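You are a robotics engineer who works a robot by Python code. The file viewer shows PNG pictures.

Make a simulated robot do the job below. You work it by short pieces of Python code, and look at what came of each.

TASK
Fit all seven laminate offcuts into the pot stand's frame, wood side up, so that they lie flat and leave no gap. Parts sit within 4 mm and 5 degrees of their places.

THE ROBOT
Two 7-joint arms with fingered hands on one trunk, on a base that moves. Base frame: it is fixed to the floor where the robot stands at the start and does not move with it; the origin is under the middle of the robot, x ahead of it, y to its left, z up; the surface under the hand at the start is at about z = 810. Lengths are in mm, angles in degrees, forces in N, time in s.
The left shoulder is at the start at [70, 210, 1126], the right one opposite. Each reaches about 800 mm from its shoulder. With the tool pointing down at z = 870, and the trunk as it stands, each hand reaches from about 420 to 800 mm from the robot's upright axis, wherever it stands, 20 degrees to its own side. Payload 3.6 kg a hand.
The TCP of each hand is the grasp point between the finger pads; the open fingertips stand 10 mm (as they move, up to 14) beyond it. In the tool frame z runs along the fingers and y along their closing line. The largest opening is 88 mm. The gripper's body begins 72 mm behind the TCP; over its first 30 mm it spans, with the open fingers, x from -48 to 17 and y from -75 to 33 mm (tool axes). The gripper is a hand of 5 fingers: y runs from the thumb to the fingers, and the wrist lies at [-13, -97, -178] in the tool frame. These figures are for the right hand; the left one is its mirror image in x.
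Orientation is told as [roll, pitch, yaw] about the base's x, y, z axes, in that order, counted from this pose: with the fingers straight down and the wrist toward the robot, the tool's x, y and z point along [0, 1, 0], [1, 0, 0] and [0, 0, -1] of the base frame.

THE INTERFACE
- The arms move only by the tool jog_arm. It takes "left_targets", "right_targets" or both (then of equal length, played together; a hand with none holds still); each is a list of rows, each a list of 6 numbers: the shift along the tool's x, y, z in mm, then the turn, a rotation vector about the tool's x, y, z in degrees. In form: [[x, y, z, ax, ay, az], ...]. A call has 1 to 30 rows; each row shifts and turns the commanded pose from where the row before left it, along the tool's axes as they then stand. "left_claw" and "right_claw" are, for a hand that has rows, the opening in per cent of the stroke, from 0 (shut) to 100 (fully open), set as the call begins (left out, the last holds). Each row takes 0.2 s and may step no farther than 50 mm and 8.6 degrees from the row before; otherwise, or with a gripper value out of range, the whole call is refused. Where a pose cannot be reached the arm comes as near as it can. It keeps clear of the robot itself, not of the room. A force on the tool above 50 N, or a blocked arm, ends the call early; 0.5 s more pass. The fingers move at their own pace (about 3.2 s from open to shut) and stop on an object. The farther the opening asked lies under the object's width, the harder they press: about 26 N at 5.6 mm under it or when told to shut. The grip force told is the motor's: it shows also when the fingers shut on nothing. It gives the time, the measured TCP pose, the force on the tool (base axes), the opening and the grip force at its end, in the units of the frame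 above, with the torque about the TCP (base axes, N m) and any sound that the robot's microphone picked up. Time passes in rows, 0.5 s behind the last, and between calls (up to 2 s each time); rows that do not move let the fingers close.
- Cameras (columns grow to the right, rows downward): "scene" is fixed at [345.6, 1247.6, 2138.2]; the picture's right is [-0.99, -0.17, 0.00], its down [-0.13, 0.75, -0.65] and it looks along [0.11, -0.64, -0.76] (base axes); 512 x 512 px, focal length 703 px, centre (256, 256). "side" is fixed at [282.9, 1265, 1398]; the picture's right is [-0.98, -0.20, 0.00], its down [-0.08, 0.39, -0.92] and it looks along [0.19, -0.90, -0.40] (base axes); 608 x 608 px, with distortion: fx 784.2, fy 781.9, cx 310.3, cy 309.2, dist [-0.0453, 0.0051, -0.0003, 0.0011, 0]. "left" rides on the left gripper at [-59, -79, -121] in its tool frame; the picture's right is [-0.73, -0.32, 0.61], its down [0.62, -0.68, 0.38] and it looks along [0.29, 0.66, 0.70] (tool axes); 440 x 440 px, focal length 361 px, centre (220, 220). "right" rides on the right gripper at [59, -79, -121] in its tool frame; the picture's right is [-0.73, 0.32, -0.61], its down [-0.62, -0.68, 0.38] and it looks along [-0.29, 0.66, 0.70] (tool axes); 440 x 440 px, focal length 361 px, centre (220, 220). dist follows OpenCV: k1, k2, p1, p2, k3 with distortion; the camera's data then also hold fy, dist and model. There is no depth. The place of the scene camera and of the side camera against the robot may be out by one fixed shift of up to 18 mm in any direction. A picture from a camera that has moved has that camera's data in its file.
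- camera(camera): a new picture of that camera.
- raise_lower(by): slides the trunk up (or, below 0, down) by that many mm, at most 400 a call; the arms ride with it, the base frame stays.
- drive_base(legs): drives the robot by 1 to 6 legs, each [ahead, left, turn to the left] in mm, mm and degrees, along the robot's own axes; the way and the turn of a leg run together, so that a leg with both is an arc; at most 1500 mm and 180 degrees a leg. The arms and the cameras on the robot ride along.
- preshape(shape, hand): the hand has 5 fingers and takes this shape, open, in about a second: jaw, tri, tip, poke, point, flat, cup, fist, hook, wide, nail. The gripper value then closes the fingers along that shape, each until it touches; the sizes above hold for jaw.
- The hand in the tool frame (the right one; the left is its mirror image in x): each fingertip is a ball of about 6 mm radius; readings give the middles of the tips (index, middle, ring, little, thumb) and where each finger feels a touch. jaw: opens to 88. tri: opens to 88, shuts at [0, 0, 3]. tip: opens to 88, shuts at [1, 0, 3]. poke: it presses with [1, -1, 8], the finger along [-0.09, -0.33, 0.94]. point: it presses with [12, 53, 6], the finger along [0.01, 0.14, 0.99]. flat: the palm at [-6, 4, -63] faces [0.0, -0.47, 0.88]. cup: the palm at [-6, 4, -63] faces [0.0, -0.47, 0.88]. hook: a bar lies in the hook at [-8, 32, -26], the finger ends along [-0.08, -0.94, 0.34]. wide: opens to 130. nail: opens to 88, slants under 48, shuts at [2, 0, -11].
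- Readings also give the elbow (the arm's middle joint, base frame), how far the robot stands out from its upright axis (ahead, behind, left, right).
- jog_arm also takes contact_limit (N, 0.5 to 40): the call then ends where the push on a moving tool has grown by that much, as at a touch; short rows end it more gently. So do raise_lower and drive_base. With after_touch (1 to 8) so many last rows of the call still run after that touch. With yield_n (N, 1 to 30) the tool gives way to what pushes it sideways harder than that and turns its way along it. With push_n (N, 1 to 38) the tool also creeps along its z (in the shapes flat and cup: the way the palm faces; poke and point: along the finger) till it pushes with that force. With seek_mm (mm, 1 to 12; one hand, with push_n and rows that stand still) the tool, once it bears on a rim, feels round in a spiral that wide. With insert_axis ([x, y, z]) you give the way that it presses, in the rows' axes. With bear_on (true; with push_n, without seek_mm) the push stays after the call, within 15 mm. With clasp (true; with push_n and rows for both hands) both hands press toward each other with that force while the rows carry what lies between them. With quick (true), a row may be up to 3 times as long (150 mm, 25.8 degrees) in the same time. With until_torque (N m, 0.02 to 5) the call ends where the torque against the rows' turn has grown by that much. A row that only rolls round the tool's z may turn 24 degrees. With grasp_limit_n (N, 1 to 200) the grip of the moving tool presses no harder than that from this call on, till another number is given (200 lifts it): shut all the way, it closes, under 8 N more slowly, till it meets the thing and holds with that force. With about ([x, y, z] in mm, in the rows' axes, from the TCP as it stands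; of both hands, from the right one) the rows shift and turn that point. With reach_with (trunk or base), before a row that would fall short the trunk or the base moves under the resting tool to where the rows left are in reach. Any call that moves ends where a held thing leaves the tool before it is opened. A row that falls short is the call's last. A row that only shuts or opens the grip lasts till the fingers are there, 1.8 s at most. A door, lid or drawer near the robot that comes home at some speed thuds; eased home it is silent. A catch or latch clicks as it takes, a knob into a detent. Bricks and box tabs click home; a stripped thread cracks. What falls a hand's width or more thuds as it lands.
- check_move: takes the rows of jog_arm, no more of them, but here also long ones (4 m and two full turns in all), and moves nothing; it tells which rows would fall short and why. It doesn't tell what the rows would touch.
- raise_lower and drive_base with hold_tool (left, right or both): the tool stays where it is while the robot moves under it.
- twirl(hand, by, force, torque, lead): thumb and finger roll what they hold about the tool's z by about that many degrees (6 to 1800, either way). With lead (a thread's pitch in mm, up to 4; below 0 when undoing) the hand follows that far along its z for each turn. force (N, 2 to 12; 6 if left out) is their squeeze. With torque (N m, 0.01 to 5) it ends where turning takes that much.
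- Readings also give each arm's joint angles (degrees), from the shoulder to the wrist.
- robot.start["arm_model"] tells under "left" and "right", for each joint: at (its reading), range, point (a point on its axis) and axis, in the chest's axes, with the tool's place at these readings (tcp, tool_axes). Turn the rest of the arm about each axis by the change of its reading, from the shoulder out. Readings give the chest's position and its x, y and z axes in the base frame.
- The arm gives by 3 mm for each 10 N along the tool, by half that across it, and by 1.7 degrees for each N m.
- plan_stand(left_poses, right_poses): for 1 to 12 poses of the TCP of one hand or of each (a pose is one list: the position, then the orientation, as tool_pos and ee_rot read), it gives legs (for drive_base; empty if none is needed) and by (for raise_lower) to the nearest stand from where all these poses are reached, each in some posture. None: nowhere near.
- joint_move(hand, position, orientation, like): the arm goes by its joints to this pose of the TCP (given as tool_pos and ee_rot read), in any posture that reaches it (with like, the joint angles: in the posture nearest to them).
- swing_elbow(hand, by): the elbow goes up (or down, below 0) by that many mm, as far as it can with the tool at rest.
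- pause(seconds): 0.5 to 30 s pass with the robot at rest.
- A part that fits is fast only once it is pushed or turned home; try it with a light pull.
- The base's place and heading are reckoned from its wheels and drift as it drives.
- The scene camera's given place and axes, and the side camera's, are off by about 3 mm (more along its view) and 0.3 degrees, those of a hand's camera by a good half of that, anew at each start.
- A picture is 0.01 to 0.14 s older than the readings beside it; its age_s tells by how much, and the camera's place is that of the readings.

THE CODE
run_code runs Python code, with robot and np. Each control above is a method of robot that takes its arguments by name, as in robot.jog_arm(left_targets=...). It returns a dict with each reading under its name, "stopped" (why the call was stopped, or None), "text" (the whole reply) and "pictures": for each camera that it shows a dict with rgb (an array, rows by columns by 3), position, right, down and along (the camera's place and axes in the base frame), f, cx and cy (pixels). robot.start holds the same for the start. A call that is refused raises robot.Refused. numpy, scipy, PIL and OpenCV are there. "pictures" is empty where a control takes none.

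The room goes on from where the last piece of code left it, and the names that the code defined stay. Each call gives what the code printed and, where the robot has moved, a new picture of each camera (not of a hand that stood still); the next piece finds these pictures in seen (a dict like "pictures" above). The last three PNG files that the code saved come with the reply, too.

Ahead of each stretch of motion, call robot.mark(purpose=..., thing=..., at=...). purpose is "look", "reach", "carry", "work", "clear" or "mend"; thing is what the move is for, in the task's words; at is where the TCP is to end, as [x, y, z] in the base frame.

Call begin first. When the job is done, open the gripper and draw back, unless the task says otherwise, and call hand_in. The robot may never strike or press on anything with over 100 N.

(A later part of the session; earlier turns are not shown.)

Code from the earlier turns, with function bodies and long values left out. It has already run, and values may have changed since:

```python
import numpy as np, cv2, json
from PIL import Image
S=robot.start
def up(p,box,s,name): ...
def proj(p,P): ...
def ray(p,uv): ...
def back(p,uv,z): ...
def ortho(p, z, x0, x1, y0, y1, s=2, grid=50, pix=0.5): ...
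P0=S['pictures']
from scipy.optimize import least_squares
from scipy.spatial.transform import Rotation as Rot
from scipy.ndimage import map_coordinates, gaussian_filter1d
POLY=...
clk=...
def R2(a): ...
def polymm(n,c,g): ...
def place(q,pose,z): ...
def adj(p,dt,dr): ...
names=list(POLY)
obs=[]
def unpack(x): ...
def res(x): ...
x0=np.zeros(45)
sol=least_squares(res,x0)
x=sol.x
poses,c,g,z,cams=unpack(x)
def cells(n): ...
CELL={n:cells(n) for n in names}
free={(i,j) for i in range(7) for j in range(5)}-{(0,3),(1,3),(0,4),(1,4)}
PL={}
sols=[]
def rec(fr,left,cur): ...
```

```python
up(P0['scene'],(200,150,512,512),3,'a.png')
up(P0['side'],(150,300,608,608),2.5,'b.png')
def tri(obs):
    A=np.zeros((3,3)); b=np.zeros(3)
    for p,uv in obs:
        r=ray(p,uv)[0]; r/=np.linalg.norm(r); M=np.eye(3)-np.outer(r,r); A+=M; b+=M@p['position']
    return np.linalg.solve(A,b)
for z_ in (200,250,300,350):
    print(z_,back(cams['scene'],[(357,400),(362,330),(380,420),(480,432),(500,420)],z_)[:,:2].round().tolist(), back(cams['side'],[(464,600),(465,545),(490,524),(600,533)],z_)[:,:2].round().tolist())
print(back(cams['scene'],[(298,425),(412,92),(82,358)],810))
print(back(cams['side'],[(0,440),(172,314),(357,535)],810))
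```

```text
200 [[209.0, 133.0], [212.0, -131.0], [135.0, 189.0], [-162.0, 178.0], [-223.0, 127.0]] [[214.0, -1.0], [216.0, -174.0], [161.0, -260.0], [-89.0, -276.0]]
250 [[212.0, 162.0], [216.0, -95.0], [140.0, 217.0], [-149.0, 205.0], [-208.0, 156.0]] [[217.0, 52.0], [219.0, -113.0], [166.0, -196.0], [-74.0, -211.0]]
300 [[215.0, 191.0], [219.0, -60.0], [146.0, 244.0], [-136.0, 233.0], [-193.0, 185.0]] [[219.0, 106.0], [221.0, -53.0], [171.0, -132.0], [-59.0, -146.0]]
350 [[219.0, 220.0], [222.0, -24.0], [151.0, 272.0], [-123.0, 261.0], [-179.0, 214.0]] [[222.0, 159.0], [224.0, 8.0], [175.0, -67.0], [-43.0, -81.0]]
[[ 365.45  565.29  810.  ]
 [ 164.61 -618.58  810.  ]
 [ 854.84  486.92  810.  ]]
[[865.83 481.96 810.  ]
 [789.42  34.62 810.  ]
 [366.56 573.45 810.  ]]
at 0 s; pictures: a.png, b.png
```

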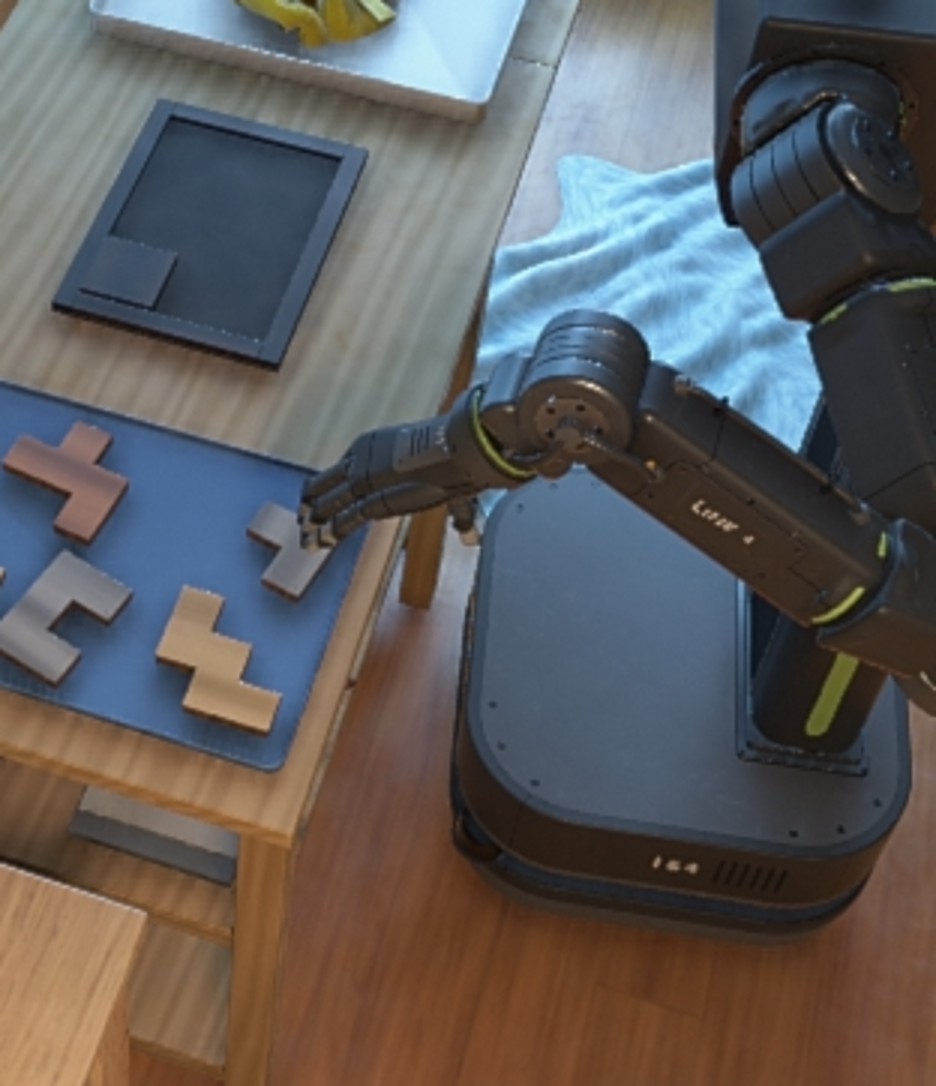

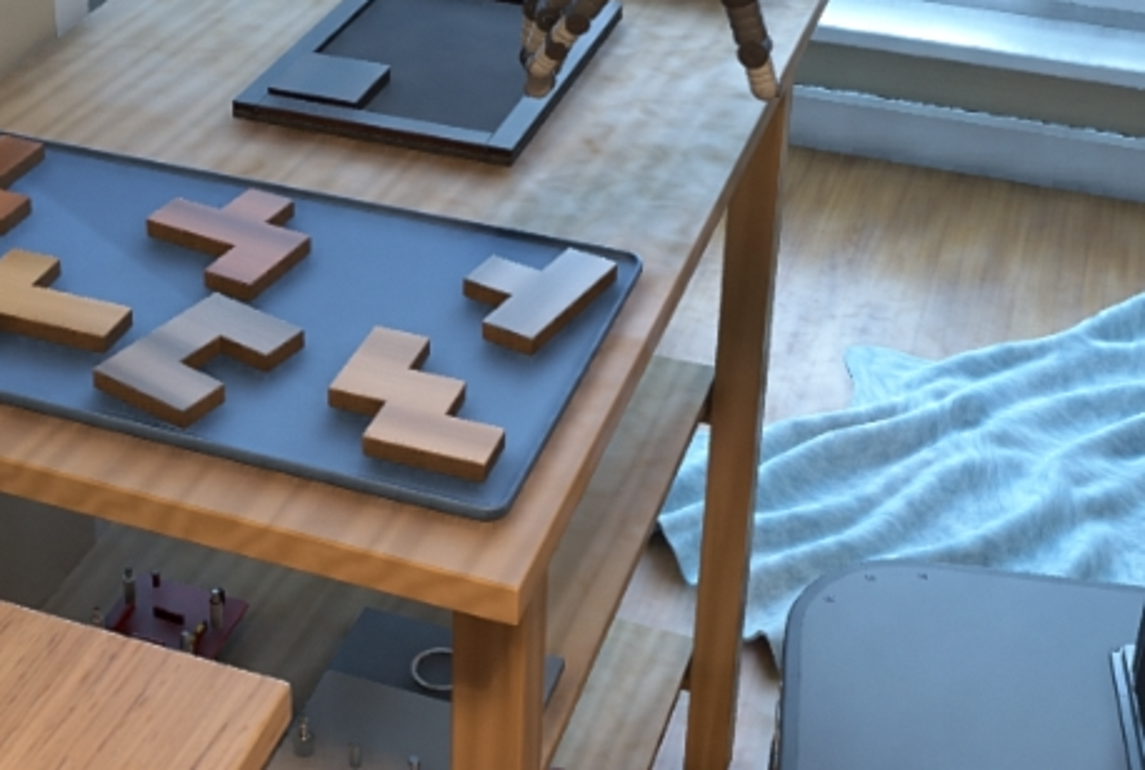

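```python
AM=S['arm_model']
RT0=np.array([[0,1,0],[1,0,0],[0,0,-1.]]).T
def Rtool(rpy): return Rot.from_euler('xyz',rpy,degrees=True).as_matrix()@RT0
def rod(a,t):
    K=np.array([[0,-a[2],a[1]],[a[2],0,-a[0]],[-a[1],a[0],0]]); return np.eye(3)+np.sin(t)*K+(1-np.cos(t))*K@K
AMn={h:dict(at=np.array(m['at']),rng=np.array(m['range']),pt=np.array(m['point']),ax=np.array(m['axis'])/np.linalg.norm(m['axis'],axis=1)[:,None],tcp=np.array(m['tcp']),R=np.array(m['tool_axes']).T) for h,m in AM.items()}
def fk(h,q):
    m=AMn[h]; R=np.eye(3); t=np.zeros(3); pts=[]; axs=[]
    for i in range(7):
        pts.append(R@m['pt'][i]+t); axs.append(R@m['ax'][i])
        Ri=rod(m['ax'][i],np.radians(q[i]-m['at'][i])); ti=m['pt'][i]-Ri@m['pt'][i]
        t=R@ti+t; R=R@Ri
    return R@m['tcp']+t,R@m['R'],np.array(pts),np.array(axs)
def ik(h,p,R,q0,it=60):
    m=AMn[h]; q=np.array(q0,float); lo,hi=m['rng'].T
    for k in range(it):
        t,Rt,pts,axs=fk(h,q)
        e=np.concatenate([(p-t)/300,cv2.Rodrigues(R@Rt.T)[0].ravel()])
        J=np.vstack([np.cross(axs,t-pts).T/300,axs.T])
        Jp=J.T@np.linalg.inv(J@J.T+1e-3*np.eye(6))
        gq=(np.clip(lo+25-q,0,None)-np.clip(q-hi+25,0,None))*0.5*(k<it-8)
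        dq=np.degrees(Jp@e)+(np.eye(7)-Jp@J)@gq
        dq*=min(1,15/np.abs(dq).max()); q=np.clip(q+dq,lo,hi)
        if np.abs(dq).max()<.02: break
    t,Rt,pts,axs=fk(h,q)
    err=np.linalg.norm(p-t)+3*np.degrees(np.linalg.norm(cv2.Rodrigues(R@Rt.T)[0]))
    return q,err,np.minimum(q-lo,hi-q).min(),pts
FR=np.array([448.,149.5,-99.8]); C=32.
def tgt(n,FR=FR):
    k,a,b,_=sols[0][n]; o=place(np.array([a,b])*C,FR,0); return np.array([o[0],o[1],FR[2]+90*k])
# grasp point in frame cells, place yaw relative to the frame's j axis
GR=dict(L4=((1.6,.5),0),W5=((2.6,1),0),T4=((3.6,3.5),0),F5=((4.5,1),0),V3=((6.5,4),0),U5=((6,2.5),-90),T5=((4.5,3.45),-90))
def wrap(a): return (a+180)%360-180
def gl(n):
    T=tgt(n); w=place(np.array(GR[n][0])*C,FR,0)[:2]
    return R2(-T[2])@(w-T[:2]), wrap(FR[2]+90+GR[n][1]-T[2])
PP=[]
for n in GR:
    l,a=gl(n); T=tgt(n)
    PP+=[(n+'p',place(l,poses[n],826),wrap(poses[n][2]+a)),(n+'t',place(l,T,830),wrap(T[2]+a))]
for a in PP: print(a)
import time
def evalstand(bx,by,th,hz,PP=PP,verbose=False):
    Rb=Rot.from_euler('z',th,degrees=True).as_matrix(); out=[]
    for nm,p,yw in PP:
        best=None
        for q0 in ([20,60,70,80,60,-50,20],[50,40,40,60,100,-50,-30]):
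            q,err,mg,pts=ik('left',Rb.T@(p-[bx,by,hz]),Rb.T@Rtool([0,0,yw]),q0)
            sc=mg if err<1 else -err
            if best is None or sc>best[0]: best=(sc,q,Rb@pts[3]+[bx,by,hz])
            if sc>10: break
        out.append(best[0])
        if verbose: print(nm,round(best[0]),best[1].round(),best[2].round())
    return np.array(out)
t0=time.time()
for th in (-10,-35,-55,-75):
    ph=np.radians(-9.8-th); d=135*(np.cos(ph)+abs(np.sin(ph)))+100+30
    for by in (100,200,300):
        bx=267.6+by*.1727-d/.985
        for hz in (1125,1220):
            print(th,round(bx),by,hz,evalstand(bx,by,th,hz).round().astype(int))
print(time.time()-t0)
Image.fromarray(np.maximum(ortho(cams['left'],0,-100,700,-100,1300,.7,100),0)).save('a.png')
Image.fromarray(ortho(cams['scene'],0,-500,700,-600,800,.7,100)).save('b.png')
```

```text
('L4p', array([719.35, 307.72, 826.  ]), np.float64(-100.7233555150981))
('L4t', array([455.05,  96.32, 830.  ]), np.float64(-9.800000000000011))
('W5p', array([431.32, 466.29, 826.  ]), np.float64(-100.23196734983021))
('W5t', array([465.37,  62.07, 830.  ]), np.float64(-9.800000000000011))
('T4p', array([415.08, 326.91, 826.  ]), np.float64(67.59744701420732))
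('T4t', array([538.76,  16.92, 830.  ]), np.float64(-9.800000000000011))
('F5p', array([572.98, 291.93, 826.  ]), np.float64(72.38831889644496))
('F5t', array([455.02,   2.15, 830.  ]), np.float64(-9.800000000000011))
('V3p', array([731.29, 386.56, 826.  ]), np.float64(-82.10819874681678))
('V3t', array([538.73, -77.25, 830.  ]), np.float64(-9.800000000000011))
('U5p', array([569.32, 464.31, 826.  ]), np.float64(-25.103088504601203))
('U5t', array([494.15, -53.32, 830.  ]), np.float64(-99.80000000000001))
('T5p', array([651.67, 410.96, 826.  ]), np.float64(-99.87216683660907))
('T5t', array([532.28, -11.19, 830.  ]), np.float64(-99.8))
-10 15 100 1125 [ -48  -69    8  -63 -157  -46 -118  -59  -48  -65   25   25  -60   24]
-10 15 100 1220 [-74   3  15   2 -35   4 -12   1 -77   4  25  24 -40  24]
-10 33 200 1125 [ -23  -59   19  -63 -179  -59 -214  -75  -14    6   25   22    9   24]
-10 33 200 1220 [ -51    1   22    1  -83    3 -103   -3  -42    2   25   17    4   21]
-10 50 300 1125 [ -16  -81   21  -85 -190    4 -291  -70   14 -178   22  -57   18    4]
-10 50 300 1220 [ -41   -2   24   -8 -125    2 -181   -5  -18 -575   23 -204   17  -32]
-35 -29 100 1125 [ -77  -16  -83  -14 -112    6    1  -81  -51  -22   19   24 -115   24]
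-35 -29 100 1220 [-61   3   2   2 -18   4   4   1 -75   5  25  24 -58  24]
-35 -12 200 1125 [ -37  -82    0  -76 -210  -35  -65  -75    1  -17   21   24    4   24]
-35 -12 200 1220 [ -28    1    9    1 -104    3  -29    0  -29    4   25   24    6   24]
-35 5 300 1125 [  10  -79    7  -77 -261  -27 -186  -82   16  -25   22   24   14   24]
-35 5 300 1220 [ -11    0   15   -1 -167    3  -94   -4   15   12   25   23   17   23]
-55 -41 100 1125 [ -73  -16 -164  -12    1   18   25  -40  -52    1   11   25 -103   25]
-55 -41 100 1220 [-59   6 -57   3  14   4  24   1 -80   4  20  25 -49  25]
-55 -24 200 1125 [ -11  -68 -101  -90  -52   -8   11  -88   -6   -4   13   24  -20   24]
-55 -24 200 1220 [ -21    1    0    0 -104    3   10    0  -30    5   22   25    2   25]
-55 -6 300 1125 [  11  -93  -24  -84 -239  -15  -16  -80   20   -2   14   24    4   24]
-55 -6 300 1220 [  11    0    4    0 -191    4  -11    0   18    7   23   24   20   24]
-75 -29 100 1125 [-102  -60 -207  -42    5   -3   25  -33  -82  -13    6   14 -118   11]
-75 -29 100 1220 [ -91    7 -115    8   10   10   25    4 -103    2   14   21  -76   19]
-75 -12 200 1125 [ -56  -47 -153  -64  -73  -22   23 -107  -60  -19   10   25 -107   20]
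-75 -12 200 1220 [-21   4 -68   1   7   2  25  -4 -41   6  18  25 -55  25]
-75 6 300 1125 [  -2 -113  -93  -97 -118  -43   21  -84    1    2   12   25  -37   25]
-75 6 300 1220 [12 -4 -6 -2  5  5 21  0 12  9 20 25  3 25]
4.830434083938599
at 0 s; pictures: a.png, b.png
```

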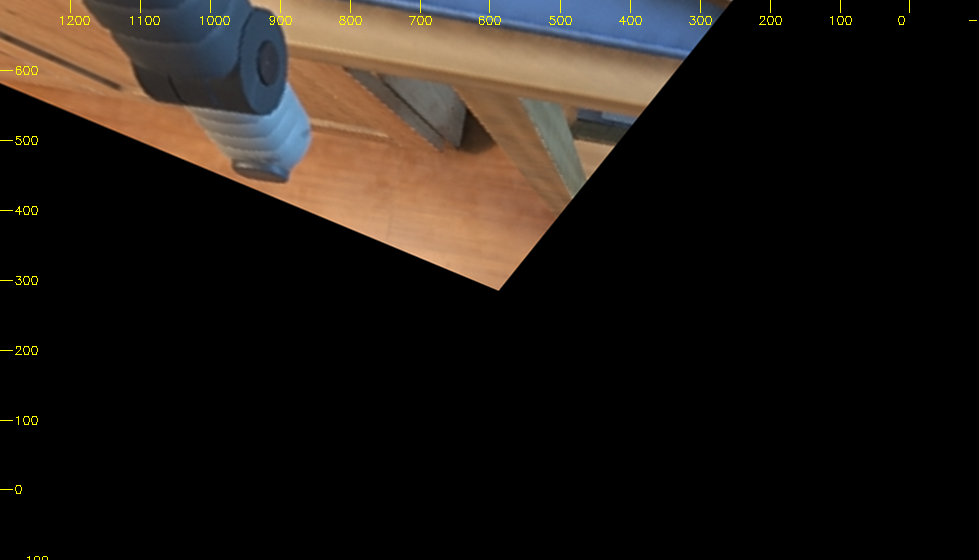

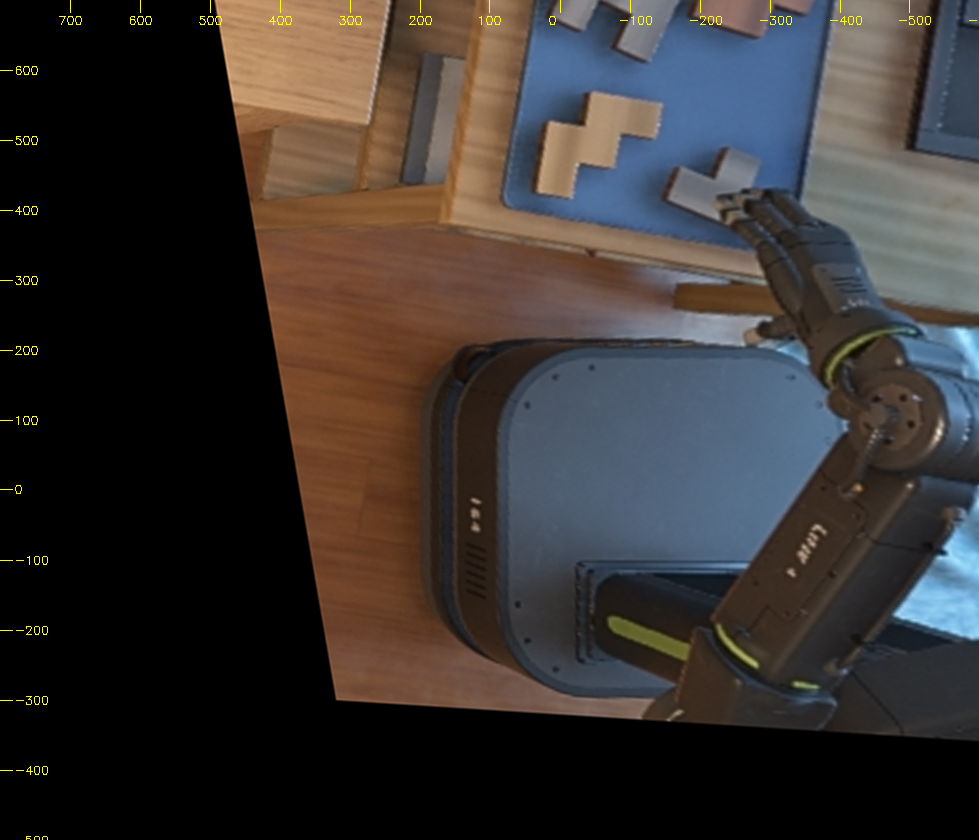

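```python
rng_=np.random.default_rng(0)
SEEDS={'left':[[20,60,70,80,60,-50,20],[50,40,40,60,100,-50,-30],[40,10,0,70,0,-60,0],[100,40,100,90,80,-60,-70],[20,60,70,80,-110,50,-160]],
       'right':[[20,60,-70,80,-60,-50,-20],[20,60,-70,80,100,-50,-20],[144,12,-117,101,103,-64,82],[50,40,-40,60,80,-50,30],[40,10,0,70,160,-60,0]]}
def bestik(h,p,yw,st):
    bx,by,th,hz=st; Rb=Rot.from_euler('z',th,degrees=True).as_matrix(); best=None
    for q0 in SEEDS[h]:
        q,err,mg,pts=ik(h,Rb.T@(p-[bx,by,hz]),Rb.T@Rtool([0,0,yw]),q0)
        sc=mg if err<1 else -err
        if best is None or sc>best[0]: best=(sc,q,Rb@pts[3]+[bx,by,hz])
        if sc>12: break
    return best
t0=time.time()
for bx,by,th in ((45,250,-10),(25,270,-30),(10,280,-50)):
    for hz in (1130,1200,1270,1340):
        print(bx,by,th,hz,[(nm,round(bestik('left',p,yw,(bx,by,th,hz))[0])) for nm,p,yw in PP])
print(time.time()-t0)
```

```text
45 250 -10 1130 [('L4p', -15), ('L4t', 15), ('W5p', 21), ('W5t', 13), ('T4p', 4), ('T4t', 12), ('F5p', 4), ('F5t', 5), ('V3p', 9), ('V3t', -88), ('U5p', 24), ('U5t', 12), ('T5p', 15), ('T5t', 18)]
45 250 -10 1200 [('L4p', -36), ('L4t', 12), ('W5p', 24), ('W5t', 13), ('T4p', -17), ('T4t', 12), ('F5p', 4), ('F5t', 5), ('V3p', -18), ('V3t', -93), ('U5p', 24), ('U5t', 7), ('T5p', 15), ('T5t', 12)]
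45 250 -10 1270 [('L4p', -63), ('L4t', 12), ('W5p', 24), ('W5t', 13), ('T4p', -60), ('T4t', 11), ('F5p', 4), ('F5t', 5), ('V3p', -44), ('V3t', -291), ('U5p', 24), ('U5t', -85), ('T5p', 8), ('T5t', -8)]
45 250 -10 1340 [('L4p', -98), ('L4t', 15), ('W5p', 24), ('W5t', 14), ('T4p', 0), ('T4t', -13), ('F5p', 6), ('F5t', 5), ('V3p', -82), ('V3t', -220), ('U5p', 24), ('U5t', -113), ('T5p', -37), ('T5t', -52)]
25 270 -30 1130 [('L4p', 12), ('L4t', 12), ('W5p', 7), ('W5t', 14), ('T4p', -2), ('T4t', 17), ('F5p', 0), ('F5t', 15), ('V3p', 17), ('V3t', 17), ('U5p', 22), ('U5t', 24), ('T5p', 14), ('T5t', 24)]
25 270 -30 1200 [('L4p', 9), ('L4t', 9), ('W5p', 14), ('W5t', 12), ('T4p', -155), ('T4t', 18), ('F5p', 1), ('F5t', 13), ('V3p', 17), ('V3t', 16), ('U5p', 25), ('U5t', 24), ('T5p', 17), ('T5t', 24)]
25 270 -30 1270 [('L4p', -24), ('L4t', 10), ('W5p', 21), ('W5t', 12), ('T4p', -88), ('T4t', 21), ('F5p', 3), ('F5t', 13), ('V3p', -10), ('V3t', 10), ('U5p', 25), ('U5t', 24), ('T5p', 17), ('T5t', 23)]
25 270 -30 1340 [('L4p', -64), ('L4t', 15), ('W5p', 25), ('W5t', 14), ('T4p', -12), ('T4t', 20), ('F5p', 8), ('F5t', 12), ('V3p', -52), ('V3t', -28), ('U5p', 25), ('U5t', -3), ('T5p', -2), ('T5t', 10)]
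10 280 -50 1130 [('L4p', 12), ('L4t', -2), ('W5p', -19), ('W5t', 4), ('T4p', -106), ('T4t', 11), ('F5p', 7), ('F5t', 8), ('V3p', 22), ('V3t', 15), ('U5p', 15), ('U5t', 24), ('T5p', 7), ('T5t', 24)]
10 280 -50 1200 [('L4p', 14), ('L4t', 0), ('W5p', 2), ('W5t', 4), ('T4p', -112), ('T4t', 13), ('F5p', 7), ('F5t', 8), ('V3p', 20), ('V3t', 17), ('U5p', 21), ('U5t', 24), ('T5p', 19), ('T5t', 24)]
10 280 -50 1270 [('L4p', 7), ('L4t', 6), ('W5p', 7), ('W5t', 7), ('T4p', -104), ('T4t', 17), ('F5p', 7), ('F5t', 9), ('V3p', 15), ('V3t', 20), ('U5p', 25), ('U5t', 24), ('T5p', 20), ('T5t', 24)]
10 280 -50 1340 [('L4p', -34), ('L4t', 16), ('W5p', 14), ('W5t', 15), ('T4p', -19), ('T4t', 19), ('F5p', 9), ('F5t', 13), ('V3p', -31), ('V3t', 21), ('U5p', 25), ('U5t', 24), ('T5p', 13), ('T5t', 24)]
5.13441276550293
at 0 s; pictures: none, as the robot has not moved
```

```python
def meas(p,A,B,r=2.0,seg=8,marg=2.5,ming=4):
    """subpixel edge points along the projected 3D edge A-B -> list of (t,uv,normal,strength)"""
    if min((A-p['position'])@p['along'],(B-p['position'])@p['along'])<20: return []
    a,b=proj(p,A),proj(p,B); L=np.linalg.norm(b-a)
    if L<2*marg+3 or L>3000: return []
    d=(b-a)/L; nrm=np.array([-d[1],d[0]]); ns=max(1,int((L-2*marg)/seg)); H,W=p['rgb'].shape[:2]
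    if 'fl' not in p: p['fl']=p['rgb'].astype('f4')
    out=[]; offs=np.arange(-r-2,r+2.01,.25); sl=(L-2*marg)/ns
    za,zb=(A-p['position'])@p['along'],(B-p['position'])@p['along']
    for s in range(ns):
        u=(marg+sl*(s+.5))/L; t=u*za/(u*za+(1-u)*zb); m=proj(p,A+t*(B-A))
        if not(r+4<m[0]<W-r-4 and r+4<m[1]<H-r-4): continue
        pts=m+np.linspace(-sl/2,sl/2,9)[:,None,None]*d+offs[None,:,None]*nrm-.5
        pr=np.stack([map_coordinates(p['fl'][...,ch],[pts[...,1],pts[...,0]],order=1).mean(0) for ch in range(3)],-1)
        gv=gaussian_filter1d(pr,1.6,axis=0,order=1,mode='nearest')*4; gm=np.linalg.norm(gv,axis=1)
        idx=[i for i in range(8,len(offs)-8) if gm[i]>=gm[i-1] and gm[i]>gm[i+1] and gm[i]>ming]
        if not idx: continue
        i=max(idx,key=lambda i:gm[i]**.5*np.exp(-.5*(offs[i]/r)**2))
        o=offs[i]+.25*.5*(gm[i-1]-gm[i+1])/(gm[i-1]-2*gm[i]+gm[i+1])
        out.append((t,m+o*nrm,nrm,gm[i]))
    return out
def prism_edges(q,pose,ztop,zbot):
    T=place(q,pose,ztop); Bm=place(q,pose,zbot)
    return np.concatenate([np.stack([T,np.roll(T,-1,0)],1),np.stack([Bm,np.roll(Bm,-1,0)],1)])
def prism_vis(p,E,minpx=3.5):
    n=len(E)//2; v=[]
    for i in range(n):
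        A,B=E[i]; e=B-A; no=np.array([e[1],-e[0],0]); facing=(p['position']-A)@no>0
        a,b=proj(p,A),proj(p,B); d=(b-a)/np.linalg.norm(b-a); w=proj(p,E[i+n].mean(0))-a; w=abs(w[0]*d[1]-w[1]*d[0])
        if not facing: v.append(i)
        elif w>minpx: v+= [i,i+n]
    return v
def frame_edges(FRp,c,fc,w,zr,zf,zb,gb):
    o=fc+w
    outer=prism_edges(np.array([(-o,-o),(7*c+o,-o),(7*c+o,5*c+o),(-o,5*c+o)]),FRp,zr,zr-14)
    inner=prism_edges(np.array([(-fc,-fc),(-fc,3*c),(2*c,5*c+fc),(7*c+fc,5*c+fc),(7*c+fc,-fc)]),FRp,zr,zf)
    blk=prism_edges(np.array([(gb,3*c+gb),(2*c-gb,3*c+gb),(2*c-gb,5*c-gb),(gb,5*c-gb)]),FRp,zb,zf)
    return outer,inner,blk
def frame_vis(p,Es,minpx=3.5):
    return [[i for i in prism_vis(p,Es[0],minpx) if i<4],[i for i in prism_vis(p,Es[1],minpx) if i%5!=1],[i for i in prism_vis(p,Es[2],minpx) if i%4<2]]
def collect(p,E,vis,**kw):
    o=[(i,)+m for i in vis for m in meas(p,E[i][0],E[i][1],**kw)]
    if not o: return None
    return [np.array(a) for a in zip(*o)]
def eres(p,E,o):
    i,t,uv,nr,_=o; P=E[i,0]+t[:,None]*(E[i,1]-E[i,0]); return ((proj(p,P)-uv)*nr).sum(1)
def draw(p,Es,obs=(),box=None,s=2,name='a.png',gam=1):
    box=box or (0,0,p['rgb'].shape[1],p['rgb'].shape[0])
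    im=(255*(p['rgb']/255.)**gam).astype('u1')
    im=cv2.resize(im[box[1]:box[3],box[0]:box[2]],None,fx=s,fy=s,interpolation=cv2.INTER_CUBIC)
    for E in Es:
        for A,B in E:
            if min((A-p['position'])@p['along'],(B-p['position'])@p['along'])<20: continue
            a,b=[tuple(int(v) for v in ((proj(p,X)-box[:2])*s-.5)*16) for X in (A,B)]
            cv2.line(im,a,b,(0,255,0),1,cv2.LINE_AA,4)
    for o in obs:
        for uv in o[2]: cv2.circle(im,tuple(int(v) for v in ((uv-box[:2])*s-.5)*16),24,(255,0,0),-1,cv2.LINE_AA,4)
    Image.fromarray(im).save(name)
CK=['scene','side','left','right']
def unp(x):
    poses={n:x[3*i:3*i+3] for i,n in enumerate(names)}; c,g,z=x[21:24]; sh=x[24:27]
    cams={k:adj(P0[k],x[27+6*i:30+6*i]+(sh if i<2 else 0),x[30+6*i:33+6*i]) for i,k in enumerate(CK)}
    th=x[51]; Es={n:prism_edges(polymm(n,c,g),poses[n],z,z-th) for n in names}
    Es['fo'],Es['fi'],Es['fb']=frame_edges(x[52:55],c,*x[55:61])
    return poses,cams,Es
xb=np.concatenate([x,[-4,2,0,0,0,0],[12],[446.5,149,-99.8],[1,17,822,815,826,0]])
for it,r in enumerate((3,2,1.3,1.2)):
    _,cm,Es=unp(xb); OB=[]
    for k in CK:
        fv=dict(zip(['fo','fi','fb'],frame_vis(cm[k],[Es['fo'],Es['fi'],Es['fb']],2.8)))
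        for n in Es:
            o=collect(cm[k],Es[n],fv[n] if n in fv else prism_vis(cm[k],Es[n]),r=r if k=='right' else min(r,1.5))
            if o: OB.append((k,n,o))
    def res(x):
        _,cm,Es=unp(x); e=np.concatenate([eres(cm[k],Es[n],o) for k,n,o in OB])/.25
        e=np.sign(e)*np.sqrt(np.log1p(e*e))
        return np.concatenate([e,x[24:27]/10,x[27:51]/np.array([3,3,3,.3,.3,.3]*2+([1.6]*3+[.16]*3)*2)])
    sol=least_squares(res,xb,max_nfev=25); xb=sol.x
poses,cams,Es=unp(xb); sd=np.sqrt(np.diag(np.linalg.inv(sol.jac.T@sol.jac)))
print(poses); print('c,g,z',xb[21:24],sd[21:24],'sh',xb[24:27]); print(xb[27:51].reshape(4,6)); print('th,FR,fc,w,zr,zf,zb,gb',xb[51:],sd[51:])
for k in CK: print(k,np.median(np.abs(np.concatenate([eres(cams[k],Es[n],o) for kk,n,o in OB if kk==k]))))
draw(cams['left'],Es.values(),[o for k,n,o in OB if k=='left'],(170,0,440,350),3,'a.png')
draw(cams['right'],Es.values(),[o for k,n,o in OB if k=='right'],(0,0,220,440),2.5,'b.png')
draw(cams['side'],Es.values(),[o for k,n,o in OB if k=='side'],(20,270,430,520),3,'c.png')
```

```text
{'V3': array([712.67, 415.09, -81.99]), 'L4': array([ 712.92,  324.85, -101.82]), 'T5': array([615.81, 465.75, -99.83]), 'F5': array([ 548.67,  366.29, -107.97]), 'U5': array([ 548.43,  491.86, -115.15]), 'W5': array([393.59, 504.74, -99.93]), 'T4': array([ 387.19,  389.44, -112.42])}
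c,g,z [ 32.09   0.2  823.37] [0.15 0.04 2.02] sh [-6.09  7.8  -8.55]
[[ 0.46  1.23  0.6  -0.25  0.17  0.11]
 [-1.01 -0.52 -1.37 -0.23 -0.06 -0.03]
 [ 0.85 -0.53  0.55 -0.09  0.05  0.02]
 [-0.69  0.33 -0.33  0.04  0.09 -0.04]]
th,FR,fc,w,zr,zf,zb,gb [ 11.07 446.52 149.28 -99.86   0.25  18.05 822.19 816.03 827.32   0.62] [0.09 1.38 1.43 0.11 0.23 0.24 2.01 2.04 2.   0.16]
scene 0.04068861593826693
side 0.07462684832539662
left 0.10111344097729909
right 0.0406171154456322
at 0 s; pictures: a.png, b.png, c.png
```

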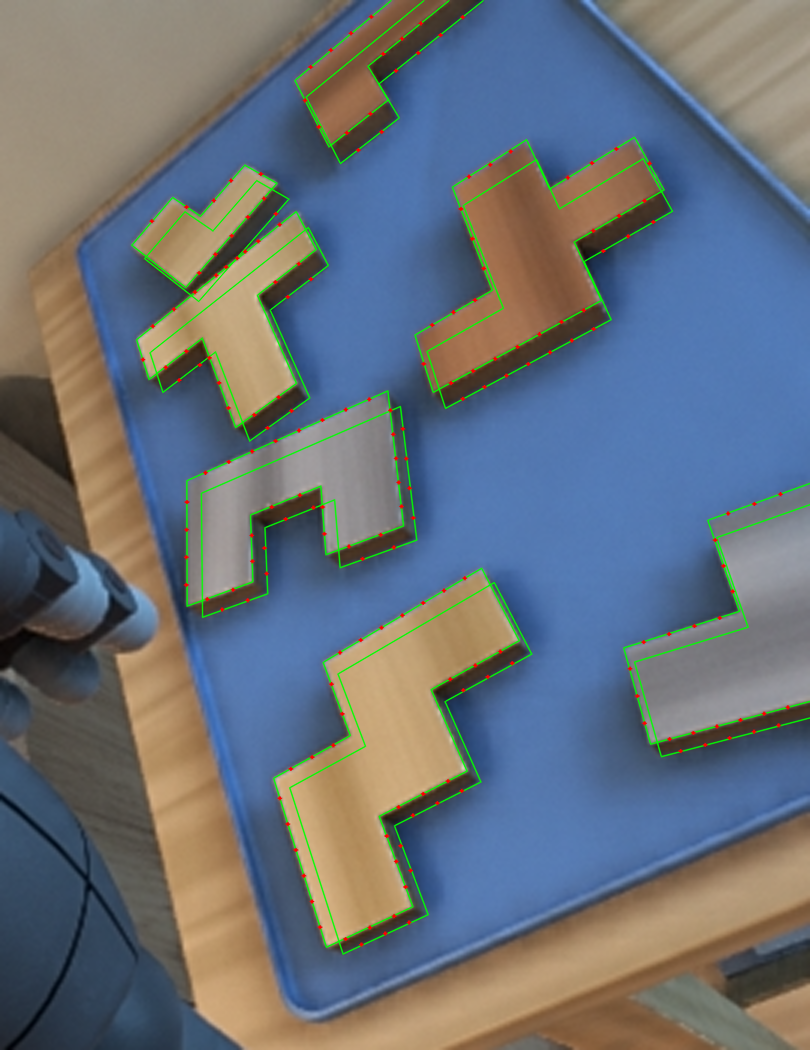

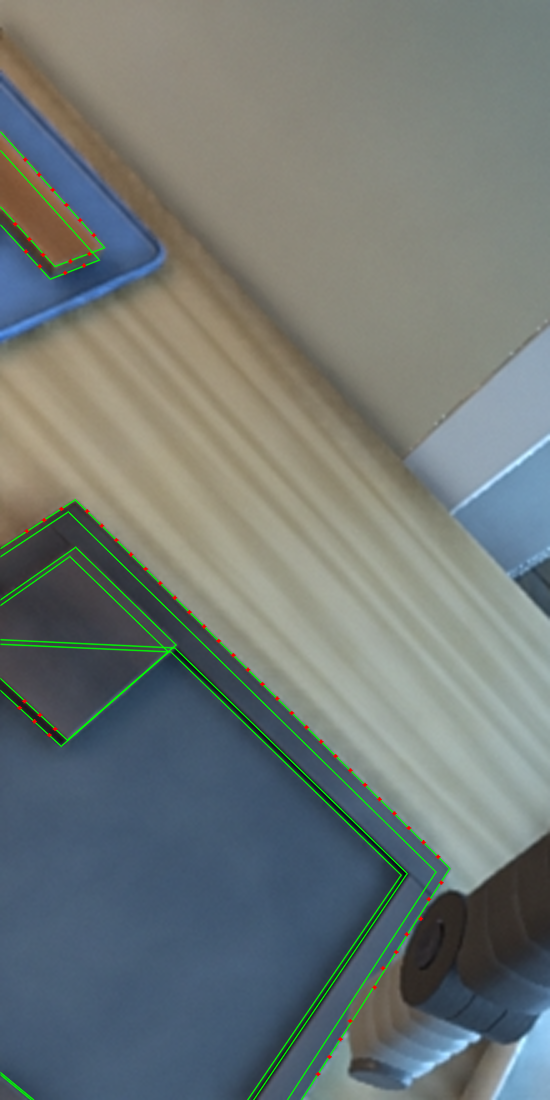

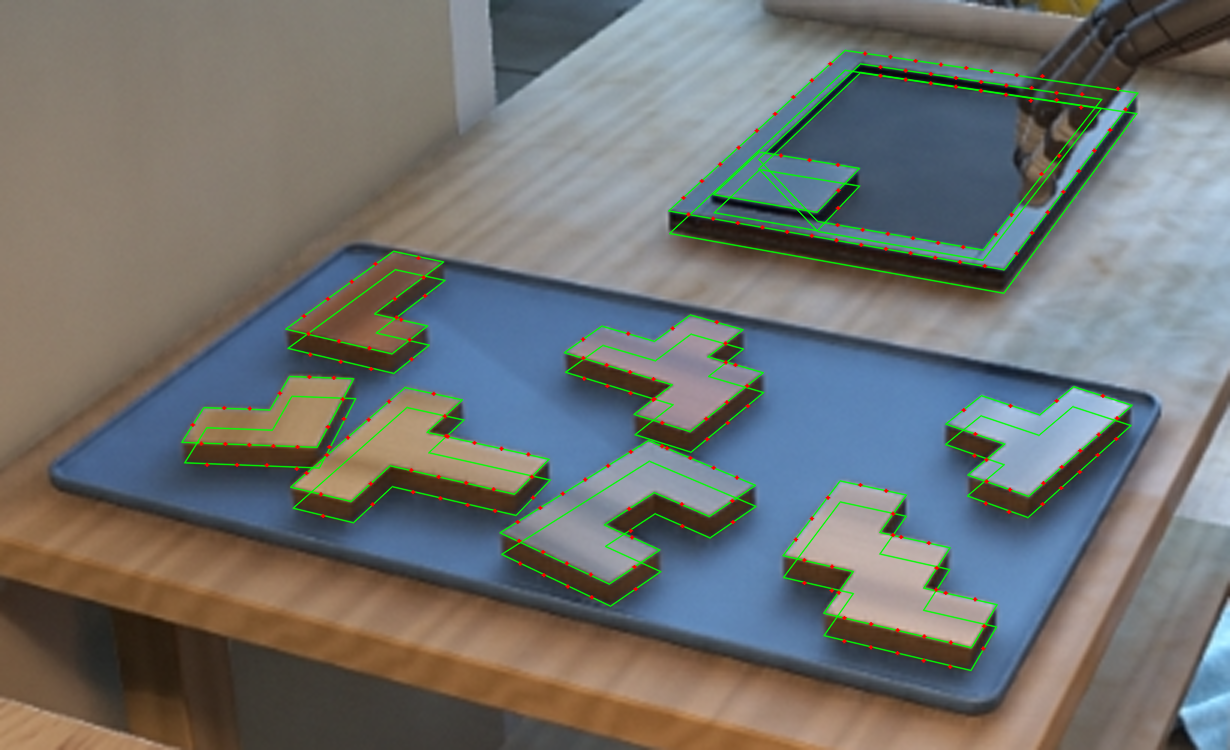

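```python
def lin(p,gam=2.2):
    p['fl']=(255*(p['rgb']/255.)**gam).astype('f4'); return p
for k in CK: lin(P0[k])
for it,r in enumerate((1.3,1.2)):
    _,cm,Es=unp(xb); OB=[]
    for k in CK:
        fv=dict(zip(['fo','fi','fb'],frame_vis(cm[k],[Es['fo'],Es['fi'],Es['fb']],2.8)))
        for n in Es:
            o=collect(cm[k],Es[n],fv[n] if n in fv else prism_vis(cm[k],Es[n]),r=r,ming=1.2)
            if o: OB.append((k,n,o))
    sol=least_squares(res,xb,max_nfev=25); xb=sol.x
poses,cams,Es=unp(xb); sd=np.sqrt(np.diag(np.linalg.inv(sol.jac.T@sol.jac)))
print(poses); print('c,g,z',xb[21:24],sd[21:24],'sh',xb[24:27]); print(xb[27:51].reshape(4,6)); print('th,FR,fc,w,zr,zf,zb,gb',xb[51:],sd[51:])
FR[:]=xb[52:55]
GR=dict(L4=((1.6,.5),0),T4=((2.5,2.5),-90),W5=((3.55,.5),0),F5=((4.5,.5),-90),V3=((6.5,4),0),U5=((6,2.5),-90),T5=((4.5,3.45),-90))
PP=[]
for n in GR:
    l,a=gl(n); T=tgt(n)
    PP+=[(n+'p',place(l,poses[n],826),wrap(poses[n][2]+a)),(n+'t',place(l,T,840),wrap(T[2]+a))]
SEEDS['left']=[[20,60,70,80,60,-50,20],[50,40,40,60,100,-50,-30],[40,10,0,70,0,-60,0],[100,40,100,90,80,-60,-70]]
print([a[0] for a in PP])
for bx,by,th in ((50,230,-15),(35,220,-25),(40,260,-25),(25,220,-35),(30,260,-35),(25,230,-45)):
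    for hz in (1130,1200,1270,1340):
        print(bx,by,th,hz,np.array([round(bestik('left',p,yw,(bx,by,th,hz))[0]) for nm,p,yw in PP]))
print(robot.plan_stand(left_poses=[list(p)+[0,0,yw] for nm,p,yw in PP if nm not in('T4t','F5t')]))
```

```text
{'V3': array([712.29, 415.  , -81.95]), 'L4': array([ 712.55,  325.01, -101.76]), 'T5': array([615.48, 465.68, -99.8 ]), 'F5': array([ 548.41,  366.38, -107.95]), 'U5': array([ 548.08,  491.65, -115.08]), 'W5': array([393.55, 504.61, -99.88]), 'T4': array([ 387.19,  389.66, -112.38])}
c,g,z [ 32.03   0.41 824.47] [0.15 0.04 2.01] sh [-6.23  7.   -8.97]
[[ 0.27  1.34  0.75 -0.26  0.15  0.1 ]
 [-0.83 -0.71 -1.56 -0.27 -0.08 -0.03]
 [ 0.93 -0.41  0.8  -0.08  0.    0.01]
 [-0.77  0.23 -0.56  0.07  0.04 -0.03]]
th,FR,fc,w,zr,zf,zb,gb [ 11.73 446.78 149.52 -99.88   0.93  17.24 823.62 816.52 828.48   0.66] [0.09 1.38 1.44 0.11 0.23 0.24 2.   2.03 2.   0.16]
['L4p', 'L4t', 'T4p', 'T4t', 'W5p', 'W5t', 'F5p', 'F5t', 'V3p', 'V3t', 'U5p', 'U5t', 'T5p', 'T5t']
50 230 -15 1130 [  3 -69 -82  25   9 -84  12  25  15   6  25  24  15  24]
50 230 -15 1200 [-16  -4 -11  24  20 -11  11  24  10   6  25  21  16  24]
50 230 -15 1270 [-47   6  12  24  25   4  15  24 -29 -33  25  15  13  20]
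50 230 -15 1340 [ -77   15   25   23   25   12   25   23  -67 -120   25   -7  -20   -5]
35 220 -25 1130 [   9  -75 -160   25    1  -82   13   25   15  -41   25   25   12   24]
35 220 -25 1200 [ -1  -4 -39  25   9  -4  12  24  13 -14  25  24  14  24]
35 220 -25 1270 [-29   7  10  24  15   5  15  24 -20   9  25  23  14  23]
35 220 -25 1340 [-71  16  25  24  25  13  25  23 -61   6  25  21 -14  24]
40 260 -25 1130 [  12  -78 -121   25    5  -91   10   25   17  -40   21   24   15   24]
40 260 -25 1200 [  7  -4 -27  24  11 -16  10  24  17   3  25  24  17  24]
40 260 -25 1270 [-27   5  11  24  18   3  14  24  -8   6  25  22  17  23]
40 260 -25 1340 [-60  14  25  23  25  11  25  24 -47 -87  25  11   8  16]
25 220 -35 1130 [  10  -87 -216   24  -30  -88   15   24   14  -48   19   24   11   24]
25 220 -35 1200 [  9  -6 -53  25   3  -4  17  24  15  -7  25  24  15  24]
25 220 -35 1270 [-19   7   8  25   8   5  17  24 -11   7  25  24  14  24]
25 220 -35 1340 [-50  17  19  24  16  13  25  24 -42  19  25  23  -8  23]
30 260 -35 1130 [  12  -86 -208   24    0  -93   12   24   17  -38   19   24   14   24]
30 260 -35 1200 [ 12  -4 -56  24   4 -12  14  24  18  -9  25  24  18  24]
30 260 -35 1270 [-11   5   9  24  10   4  15  24  14   9  25  23  18  24]
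30 260 -35 1340 [-47  15  22  24  18  12  25  23 -36  11  25  23  12  23]
25 230 -45 1130 [  10  -99 -233   24  -76  -98   11   24   19  -48   15   24    6   24]
25 230 -45 1200 [ 12  -6 -72  25  -1  -4  18  24  18  -3  21  24  20  25]
25 230 -45 1270 [ 5  6  8 25  3  4 19 24 12  7 25 24 18 25]
25 230 -45 1340 [-43  16  13  25  10  13  25  24 -40  17  25  24  10  24]
{'stopped': None, 'text': 'legs: [[75.0, 300.0, 0.0], [0.0, 0.0, -60.0]]\nby: 200.0', 'legs': [[75.0, 300.0, 0.0], [0.0, 0.0, -60.0]], 'by': 200.0, 'pictures': {}}
at 0 s; pictures: scene, side
```

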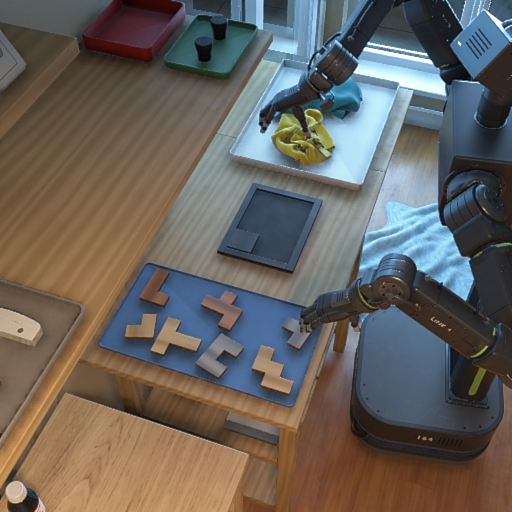

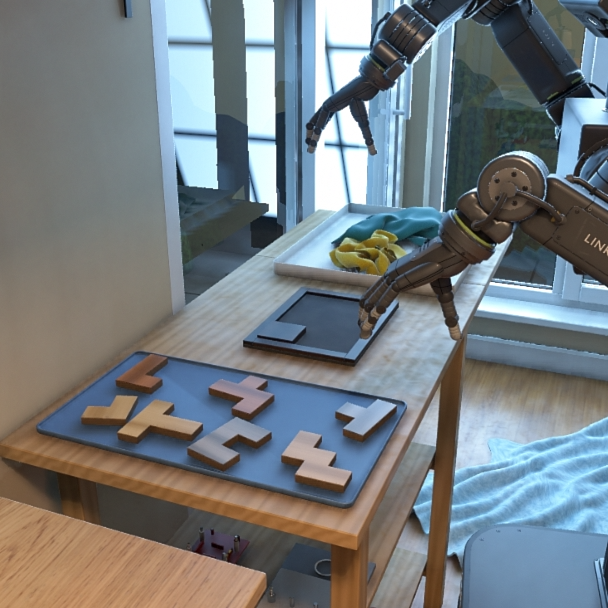

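```python
print([a[0] for a in PP])
for bx,by,th in ((45,260,-45),(45,280,-55),(40,250,-55),(35,220,-55),(45,260,-65),(40,230,-65)):
    for hz in (1280,1310,1340):
        print(bx,by,th,hz,np.array([round(bestik('left',p,yw,(bx,by,th,hz))[0]) for nm,p,yw in PP]),np.array([round(bestik('left',p+[0,0,35],yw,(bx,by,th,hz))[0]) for nm,p,yw in PP]))
for nm,p,yw in PP: print(nm,p,round(yw),bestik('left',p,yw,(45,260,-55,1310)))
```

```text
['L4p', 'L4t', 'T4p', 'T4t', 'W5p', 'W5t', 'F5p', 'F5t', 'V3p', 'V3t', 'U5p', 'U5t', 'T5p', 'T5t']
45 260 -45 1280 [15  7  8 25  4  4 18 24 20  7 25 24 22 24] [17  2  1 25  2  0 13 24 22  3 25 24 23 24]
45 260 -45 1310 [10 11 10 25  7  8 24 24 18 11 25 24 21 24] [15  6  7 25  4  4 17 24 21  6 25 24 22 24]
45 260 -45 1340 [-19  14  13  25  10  11  25  24 -12  16  25  24  19  24] [12 10 10 25  7  7 23 24 18 10 25 24 21 24]
45 280 -55 1280 [18  6  3 25  2  4 20 24 22  8 25 24 23 25] [20  1  0 25  0  0 15 24 24  4 23 24 17 25]
45 280 -55 1310 [16 10  6 25  5  7 25 24 20 11 25 24 23 25] [19  5  2 25  2  3 19 24 23  7 25 24 22 25]
45 280 -55 1340 [-3 14  9 25  8 11 25 24 15 15 24 24 21 24] [16  9  5 25  5  7 24 24 21 11 25 24 23 25]
40 250 -55 1280 [16  7  0 25  1  5 22 24 20  8 25 24 21 25] [ 18   2 -22  25  -1   1  19  24  22   4  23  25  15  25]
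40 250 -55 1310 [11 11  4 25  4  8 25 24 15 11 25 24 20 25] [16  6  0 25  1  4 21 24 20  7 25 25 20 25]
40 250 -55 1340 [-16  15   7  25   7  12  25  24 -14  15  25  24  17  25] [13 11  3 25  3  8 25 24 16 11 25 24 20 25]
35 220 -55 1280 [12  9 -3 25  0  6 23 25 13  8 25 25 17 25] [ 15   3 -20  25  -4   1  21  25  18   3  23  25  13  25]
35 220 -55 1310 [ -5  13   3  25   3  10  25  25 -10  12  25  25  15  25] [12  8 -7 25  0  5 23 25 14  7 25 25 17 25]
35 220 -55 1340 [-25  17   6  25   6  14  25  25 -27  16  25  24  11  25] [-2 12  2 25  2  9 25 25 -6 11 25 25 16 25]
45 260 -65 1280 [ 18   7 -42  25   0   4  25  25  20   8  22  25  13  25] [ 20   2 -69  25 -12   0  19  25  18   4  22  25   8  25]
45 260 -65 1310 [14 11 -4 25  2  8 24 25 15 12 22 25 17 25] [ 18   6 -47  25  -1   4  24  25  20   7  22  25  12  25]
45 260 -65 1340 [ -6  15   4  25   5  12  24  25 -10  15  22  25  17  25] [ 15  10 -11  25   2   7  24  25  16  11  22  25  16  25]
40 230 -65 1280 [ 13   9 -31  25  -2   5  24  25  13   8  24  25  11  25] [ 16   3 -76  25 -29   1  21  23  16   4  21  25   6  25]
40 230 -65 1310 [  6  13 -13  25   1   9  24  25  -9  12  24  25  13  25] [ 14   8 -38  25  -3   5  25  25  14   7  24  25  10  25]
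40 230 -65 1340 [-19  17   1  25   4  13  23  25 -26  15  24  25   9  25] [  8  12 -10  25   1   9  24  25  -5  11  24  25  13  25]
L4p [721.82 306.73 826.  ] -102 (np.float64(14.019384980102942), array([  13.61,   59.17,  -25.99,   32.57,  121.64,  -66.98, -109.89]), array([ 503.08,  417.66, 1153.76]))
L4t [453.75  96.33 840.  ] -10 (np.float64(10.806703513586683), array([-18.69,  -5.99,  -1.14, 115.4 , -32.15, -70.19,  46.68]), array([ 188.65,  362.31, 1012.1 ]))
T4p [371.53 309.59 826.  ] -22 (np.float64(3.6190698316817276), array([-62.38,  -5.86,  12.78, 129.  , -10.25, -33.08,  31.06]), array([  86.96,  520.49, 1143.2 ]))
T4t [511.86  56.97 840.  ] -100 (np.float64(24.871099584580833), array([ -2.11,  36.62, -10.81,  95.78,  58.64, -56.13, -40.55]), array([ 412.95,  410.12, 1060.48]))
W5p [404.99 486.37 826.  ] -100 (np.float64(4.095377448857384), array([ -61.9 ,   12.46,   46.79,   97.61,   92.93,  -71.01, -110.84]), array([ 182.57,  578.93, 1153.81]))
W5t [443.04  34.86 840.  ] -10 (np.float64(8.017126223068828), array([-10.22,  -9.07,  -5.96, 107.  , -37.89, -72.98,  50.54]), array([ 199.09,  314.68, 1007.63]))
F5p [569.42 275.48 826.  ] -18 (np.float64(24.899936825672103), array([-26.12,   1.9 ,  34.19, 112.43,  10.95, -54.61,   8.12]), array([ 212.38,  431.41, 1025.  ]))
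F5t [437.83   4.91 840.  ] -100 (np.float64(24.20942190630911), array([  0.86,  29.75, -20.02, 100.89,  44.01, -56.79, -26.84]), array([ 391.21,  380.14, 1039.97]))
V3p [732.61 385.55 826.  ] -82 (np.float64(18.301126619555482), array([  -5.14,   57.9 ,    2.36,   34.28,  115.3 ,  -62.7 , -100.76]), array([ 477.06,  461.16, 1147.01]))
V3t [537.18 -77.37 840.  ] -10 (np.float64(11.158604831530155), array([ 17.85,  -6.3 ,  -2.68,  75.11, -34.16, -69.84,  53.75]), array([ 296.35,  204.2 , 1029.5 ]))
U5p [570.29 463.6  826.  ] -25 (np.float64(24.85994693116769), array([-32.11,   2.63,  63.66,  99.63,  51.7 , -56.14, -38.62]), array([ 201.6 ,  470.52, 1044.94]))
U5t [492.64 -53.36 840.  ] -100 (np.float64(24.291248985241438), array([ 15.94,  26.41, -23.02,  82.84,  49.88, -56.71, -34.03]), array([ 417.83,  311.85, 1049.19]))
T5p [653.03 410.48 826.  ] -100 (np.float64(21.440937505201738), array([ -34.15,   63.23,    5.67,   55.89,  131.61,  -59.56, -113.22]), array([ 450.78,  524.19, 1182.4 ]))
T5t [530.82 -11.29 840.  ] -100 (np.float64(24.637874669773637), array([ 12.96,  32.28, -19.26,  82.93,  57.59, -56.36, -40.35]), array([ 432.49,  342.32, 1059.34]))
at 0 s; pictures: none, as the robot has not moved
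```

```python
LAST=S
def show(r,h='left'):
    global LAST; LAST=r
    print('t',r['t'],'stop',r['stopped'],'| pos',r[h+'_tool_pos'],'rot',r[h+'_ee_rot'],'F',r[h+'_ft_force'],'M',r[h+'_moment'],'open',r[h+'_opening'],'grip',r[h+'_gripper_force'])
    print('  q',r[h+'_joint angles'],'chest',r['chest position'],'tips',r[h+'_fingertips'])
    for k in r:
        if k not in S: print('  ',k,r[k])
    return r
robot.mark(purpose='reach',thing='the dark L-shaped laminate offcut',at=[587,360,1011])
show(robot.raise_lower(by=190,hold_tool='left'))
r=show(robot.drive_base(legs=[[42,255,0],[0,0,-43]])); print(r['text'])
```

```text
t 3.3 stop None | pos [327.3, 447.5, 1011.1] rot [-0.1, 0.1, 0.0] F [0.5, -0.5, -0.4] M [0.03, -0.03, 0.0] open 87.7 grip 0.0
  q [-60.8, 54.2, 48.1, 126.7, 60.2, -49.9, 10.2] chest [2.5, 2.3, 1316.4] tips [[-4.8, 49.0, 2.7], [9.8, 50.1, 2.7], [22.6, 49.8, 0.4], [35.9, 48.0, -15.5], [0.2, -50.0, 0.8]]
t 7.3 stop None | pos [590.3, 345.0, 1010.6] rot [-0.1, 0.3, -44.6] F [0.7, -0.9, -0.4] M [0.05, -0.01, -0.01] open 87.7 grip 0.1
  q [-60.9, 54.1, 48.3, 126.8, 60.4, -50.0, 10.1] chest [45.2, 254.7, 1315.6] tips [[-4.8, 49.0, 2.7], [9.8, 50.1, 2.7], [22.6, 49.8, 0.4], [35.9, 48.0, -15.5], [0.2, -50.0, 0.8]]
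t: 7.3
left_tool_pos: [590.3, 345.0, 1010.6]
left_ee_rot: [-0.1, 0.3, -44.6]
left_ft_force: [0.7, -0.9, -0.4]
left_moment: [0.05, -0.01, -0.01]
left_opening: 87.7
left_gripper_force: 0.1
left_shape: jaw
left_fingertips: [[-4.8, 49.0, 2.7], [9.8, 50.1, 2.7], [22.6, 49.8, 0.4], [35.9, 48.0, -15.5], [0.2, -50.0, 0.8]]
left_joint angles: [-60.9, 54.1, 48.3, 126.8, 60.4, -50.0, 10.1]
left_elbow: [331.7, 635.4, 1219.2]
right_tool_pos: [404.9, -64.6, 1318.2]
right_ee_rot: [0.0, 0.2, -44.4]
right_ft_force: [-0.5, -0.3, -0.2]
right_moment: [-0.01, -0.03, 0.03]
right_opening: 87.8
right_gripper_force: 0.1
right_shape: jaw
right_fingertips: [[5.0, 49.1, 2.1], [-9.3, 50.6, 2.7], [-22.9, 49.8, 0.3], [-35.5, 48.1, -15.7], [0.1, -49.0, 0.8]]
right_joint angles: [144.1, 11.9, -117.4, 101.6, 103.2, -64.1, 82.5]
right_elbow: [55.3, -101.7, 1556.4]
trunk travel left (down, up): [-851.0, 89.0]
robot x, y, heading: [42.7, 258.1, -44.4]
stands out: [546.0, 267.0, 543.0, 309.0]
chest position: [45.2, 254.7, 1315.6]
chest axes: [[0.7127, -0.7015, -0.0016], [0.7015, 0.7127, -0.0012], [0.002, -0.0003, 1.0]]
at 7 s; pictures: scene, right, left, side
```

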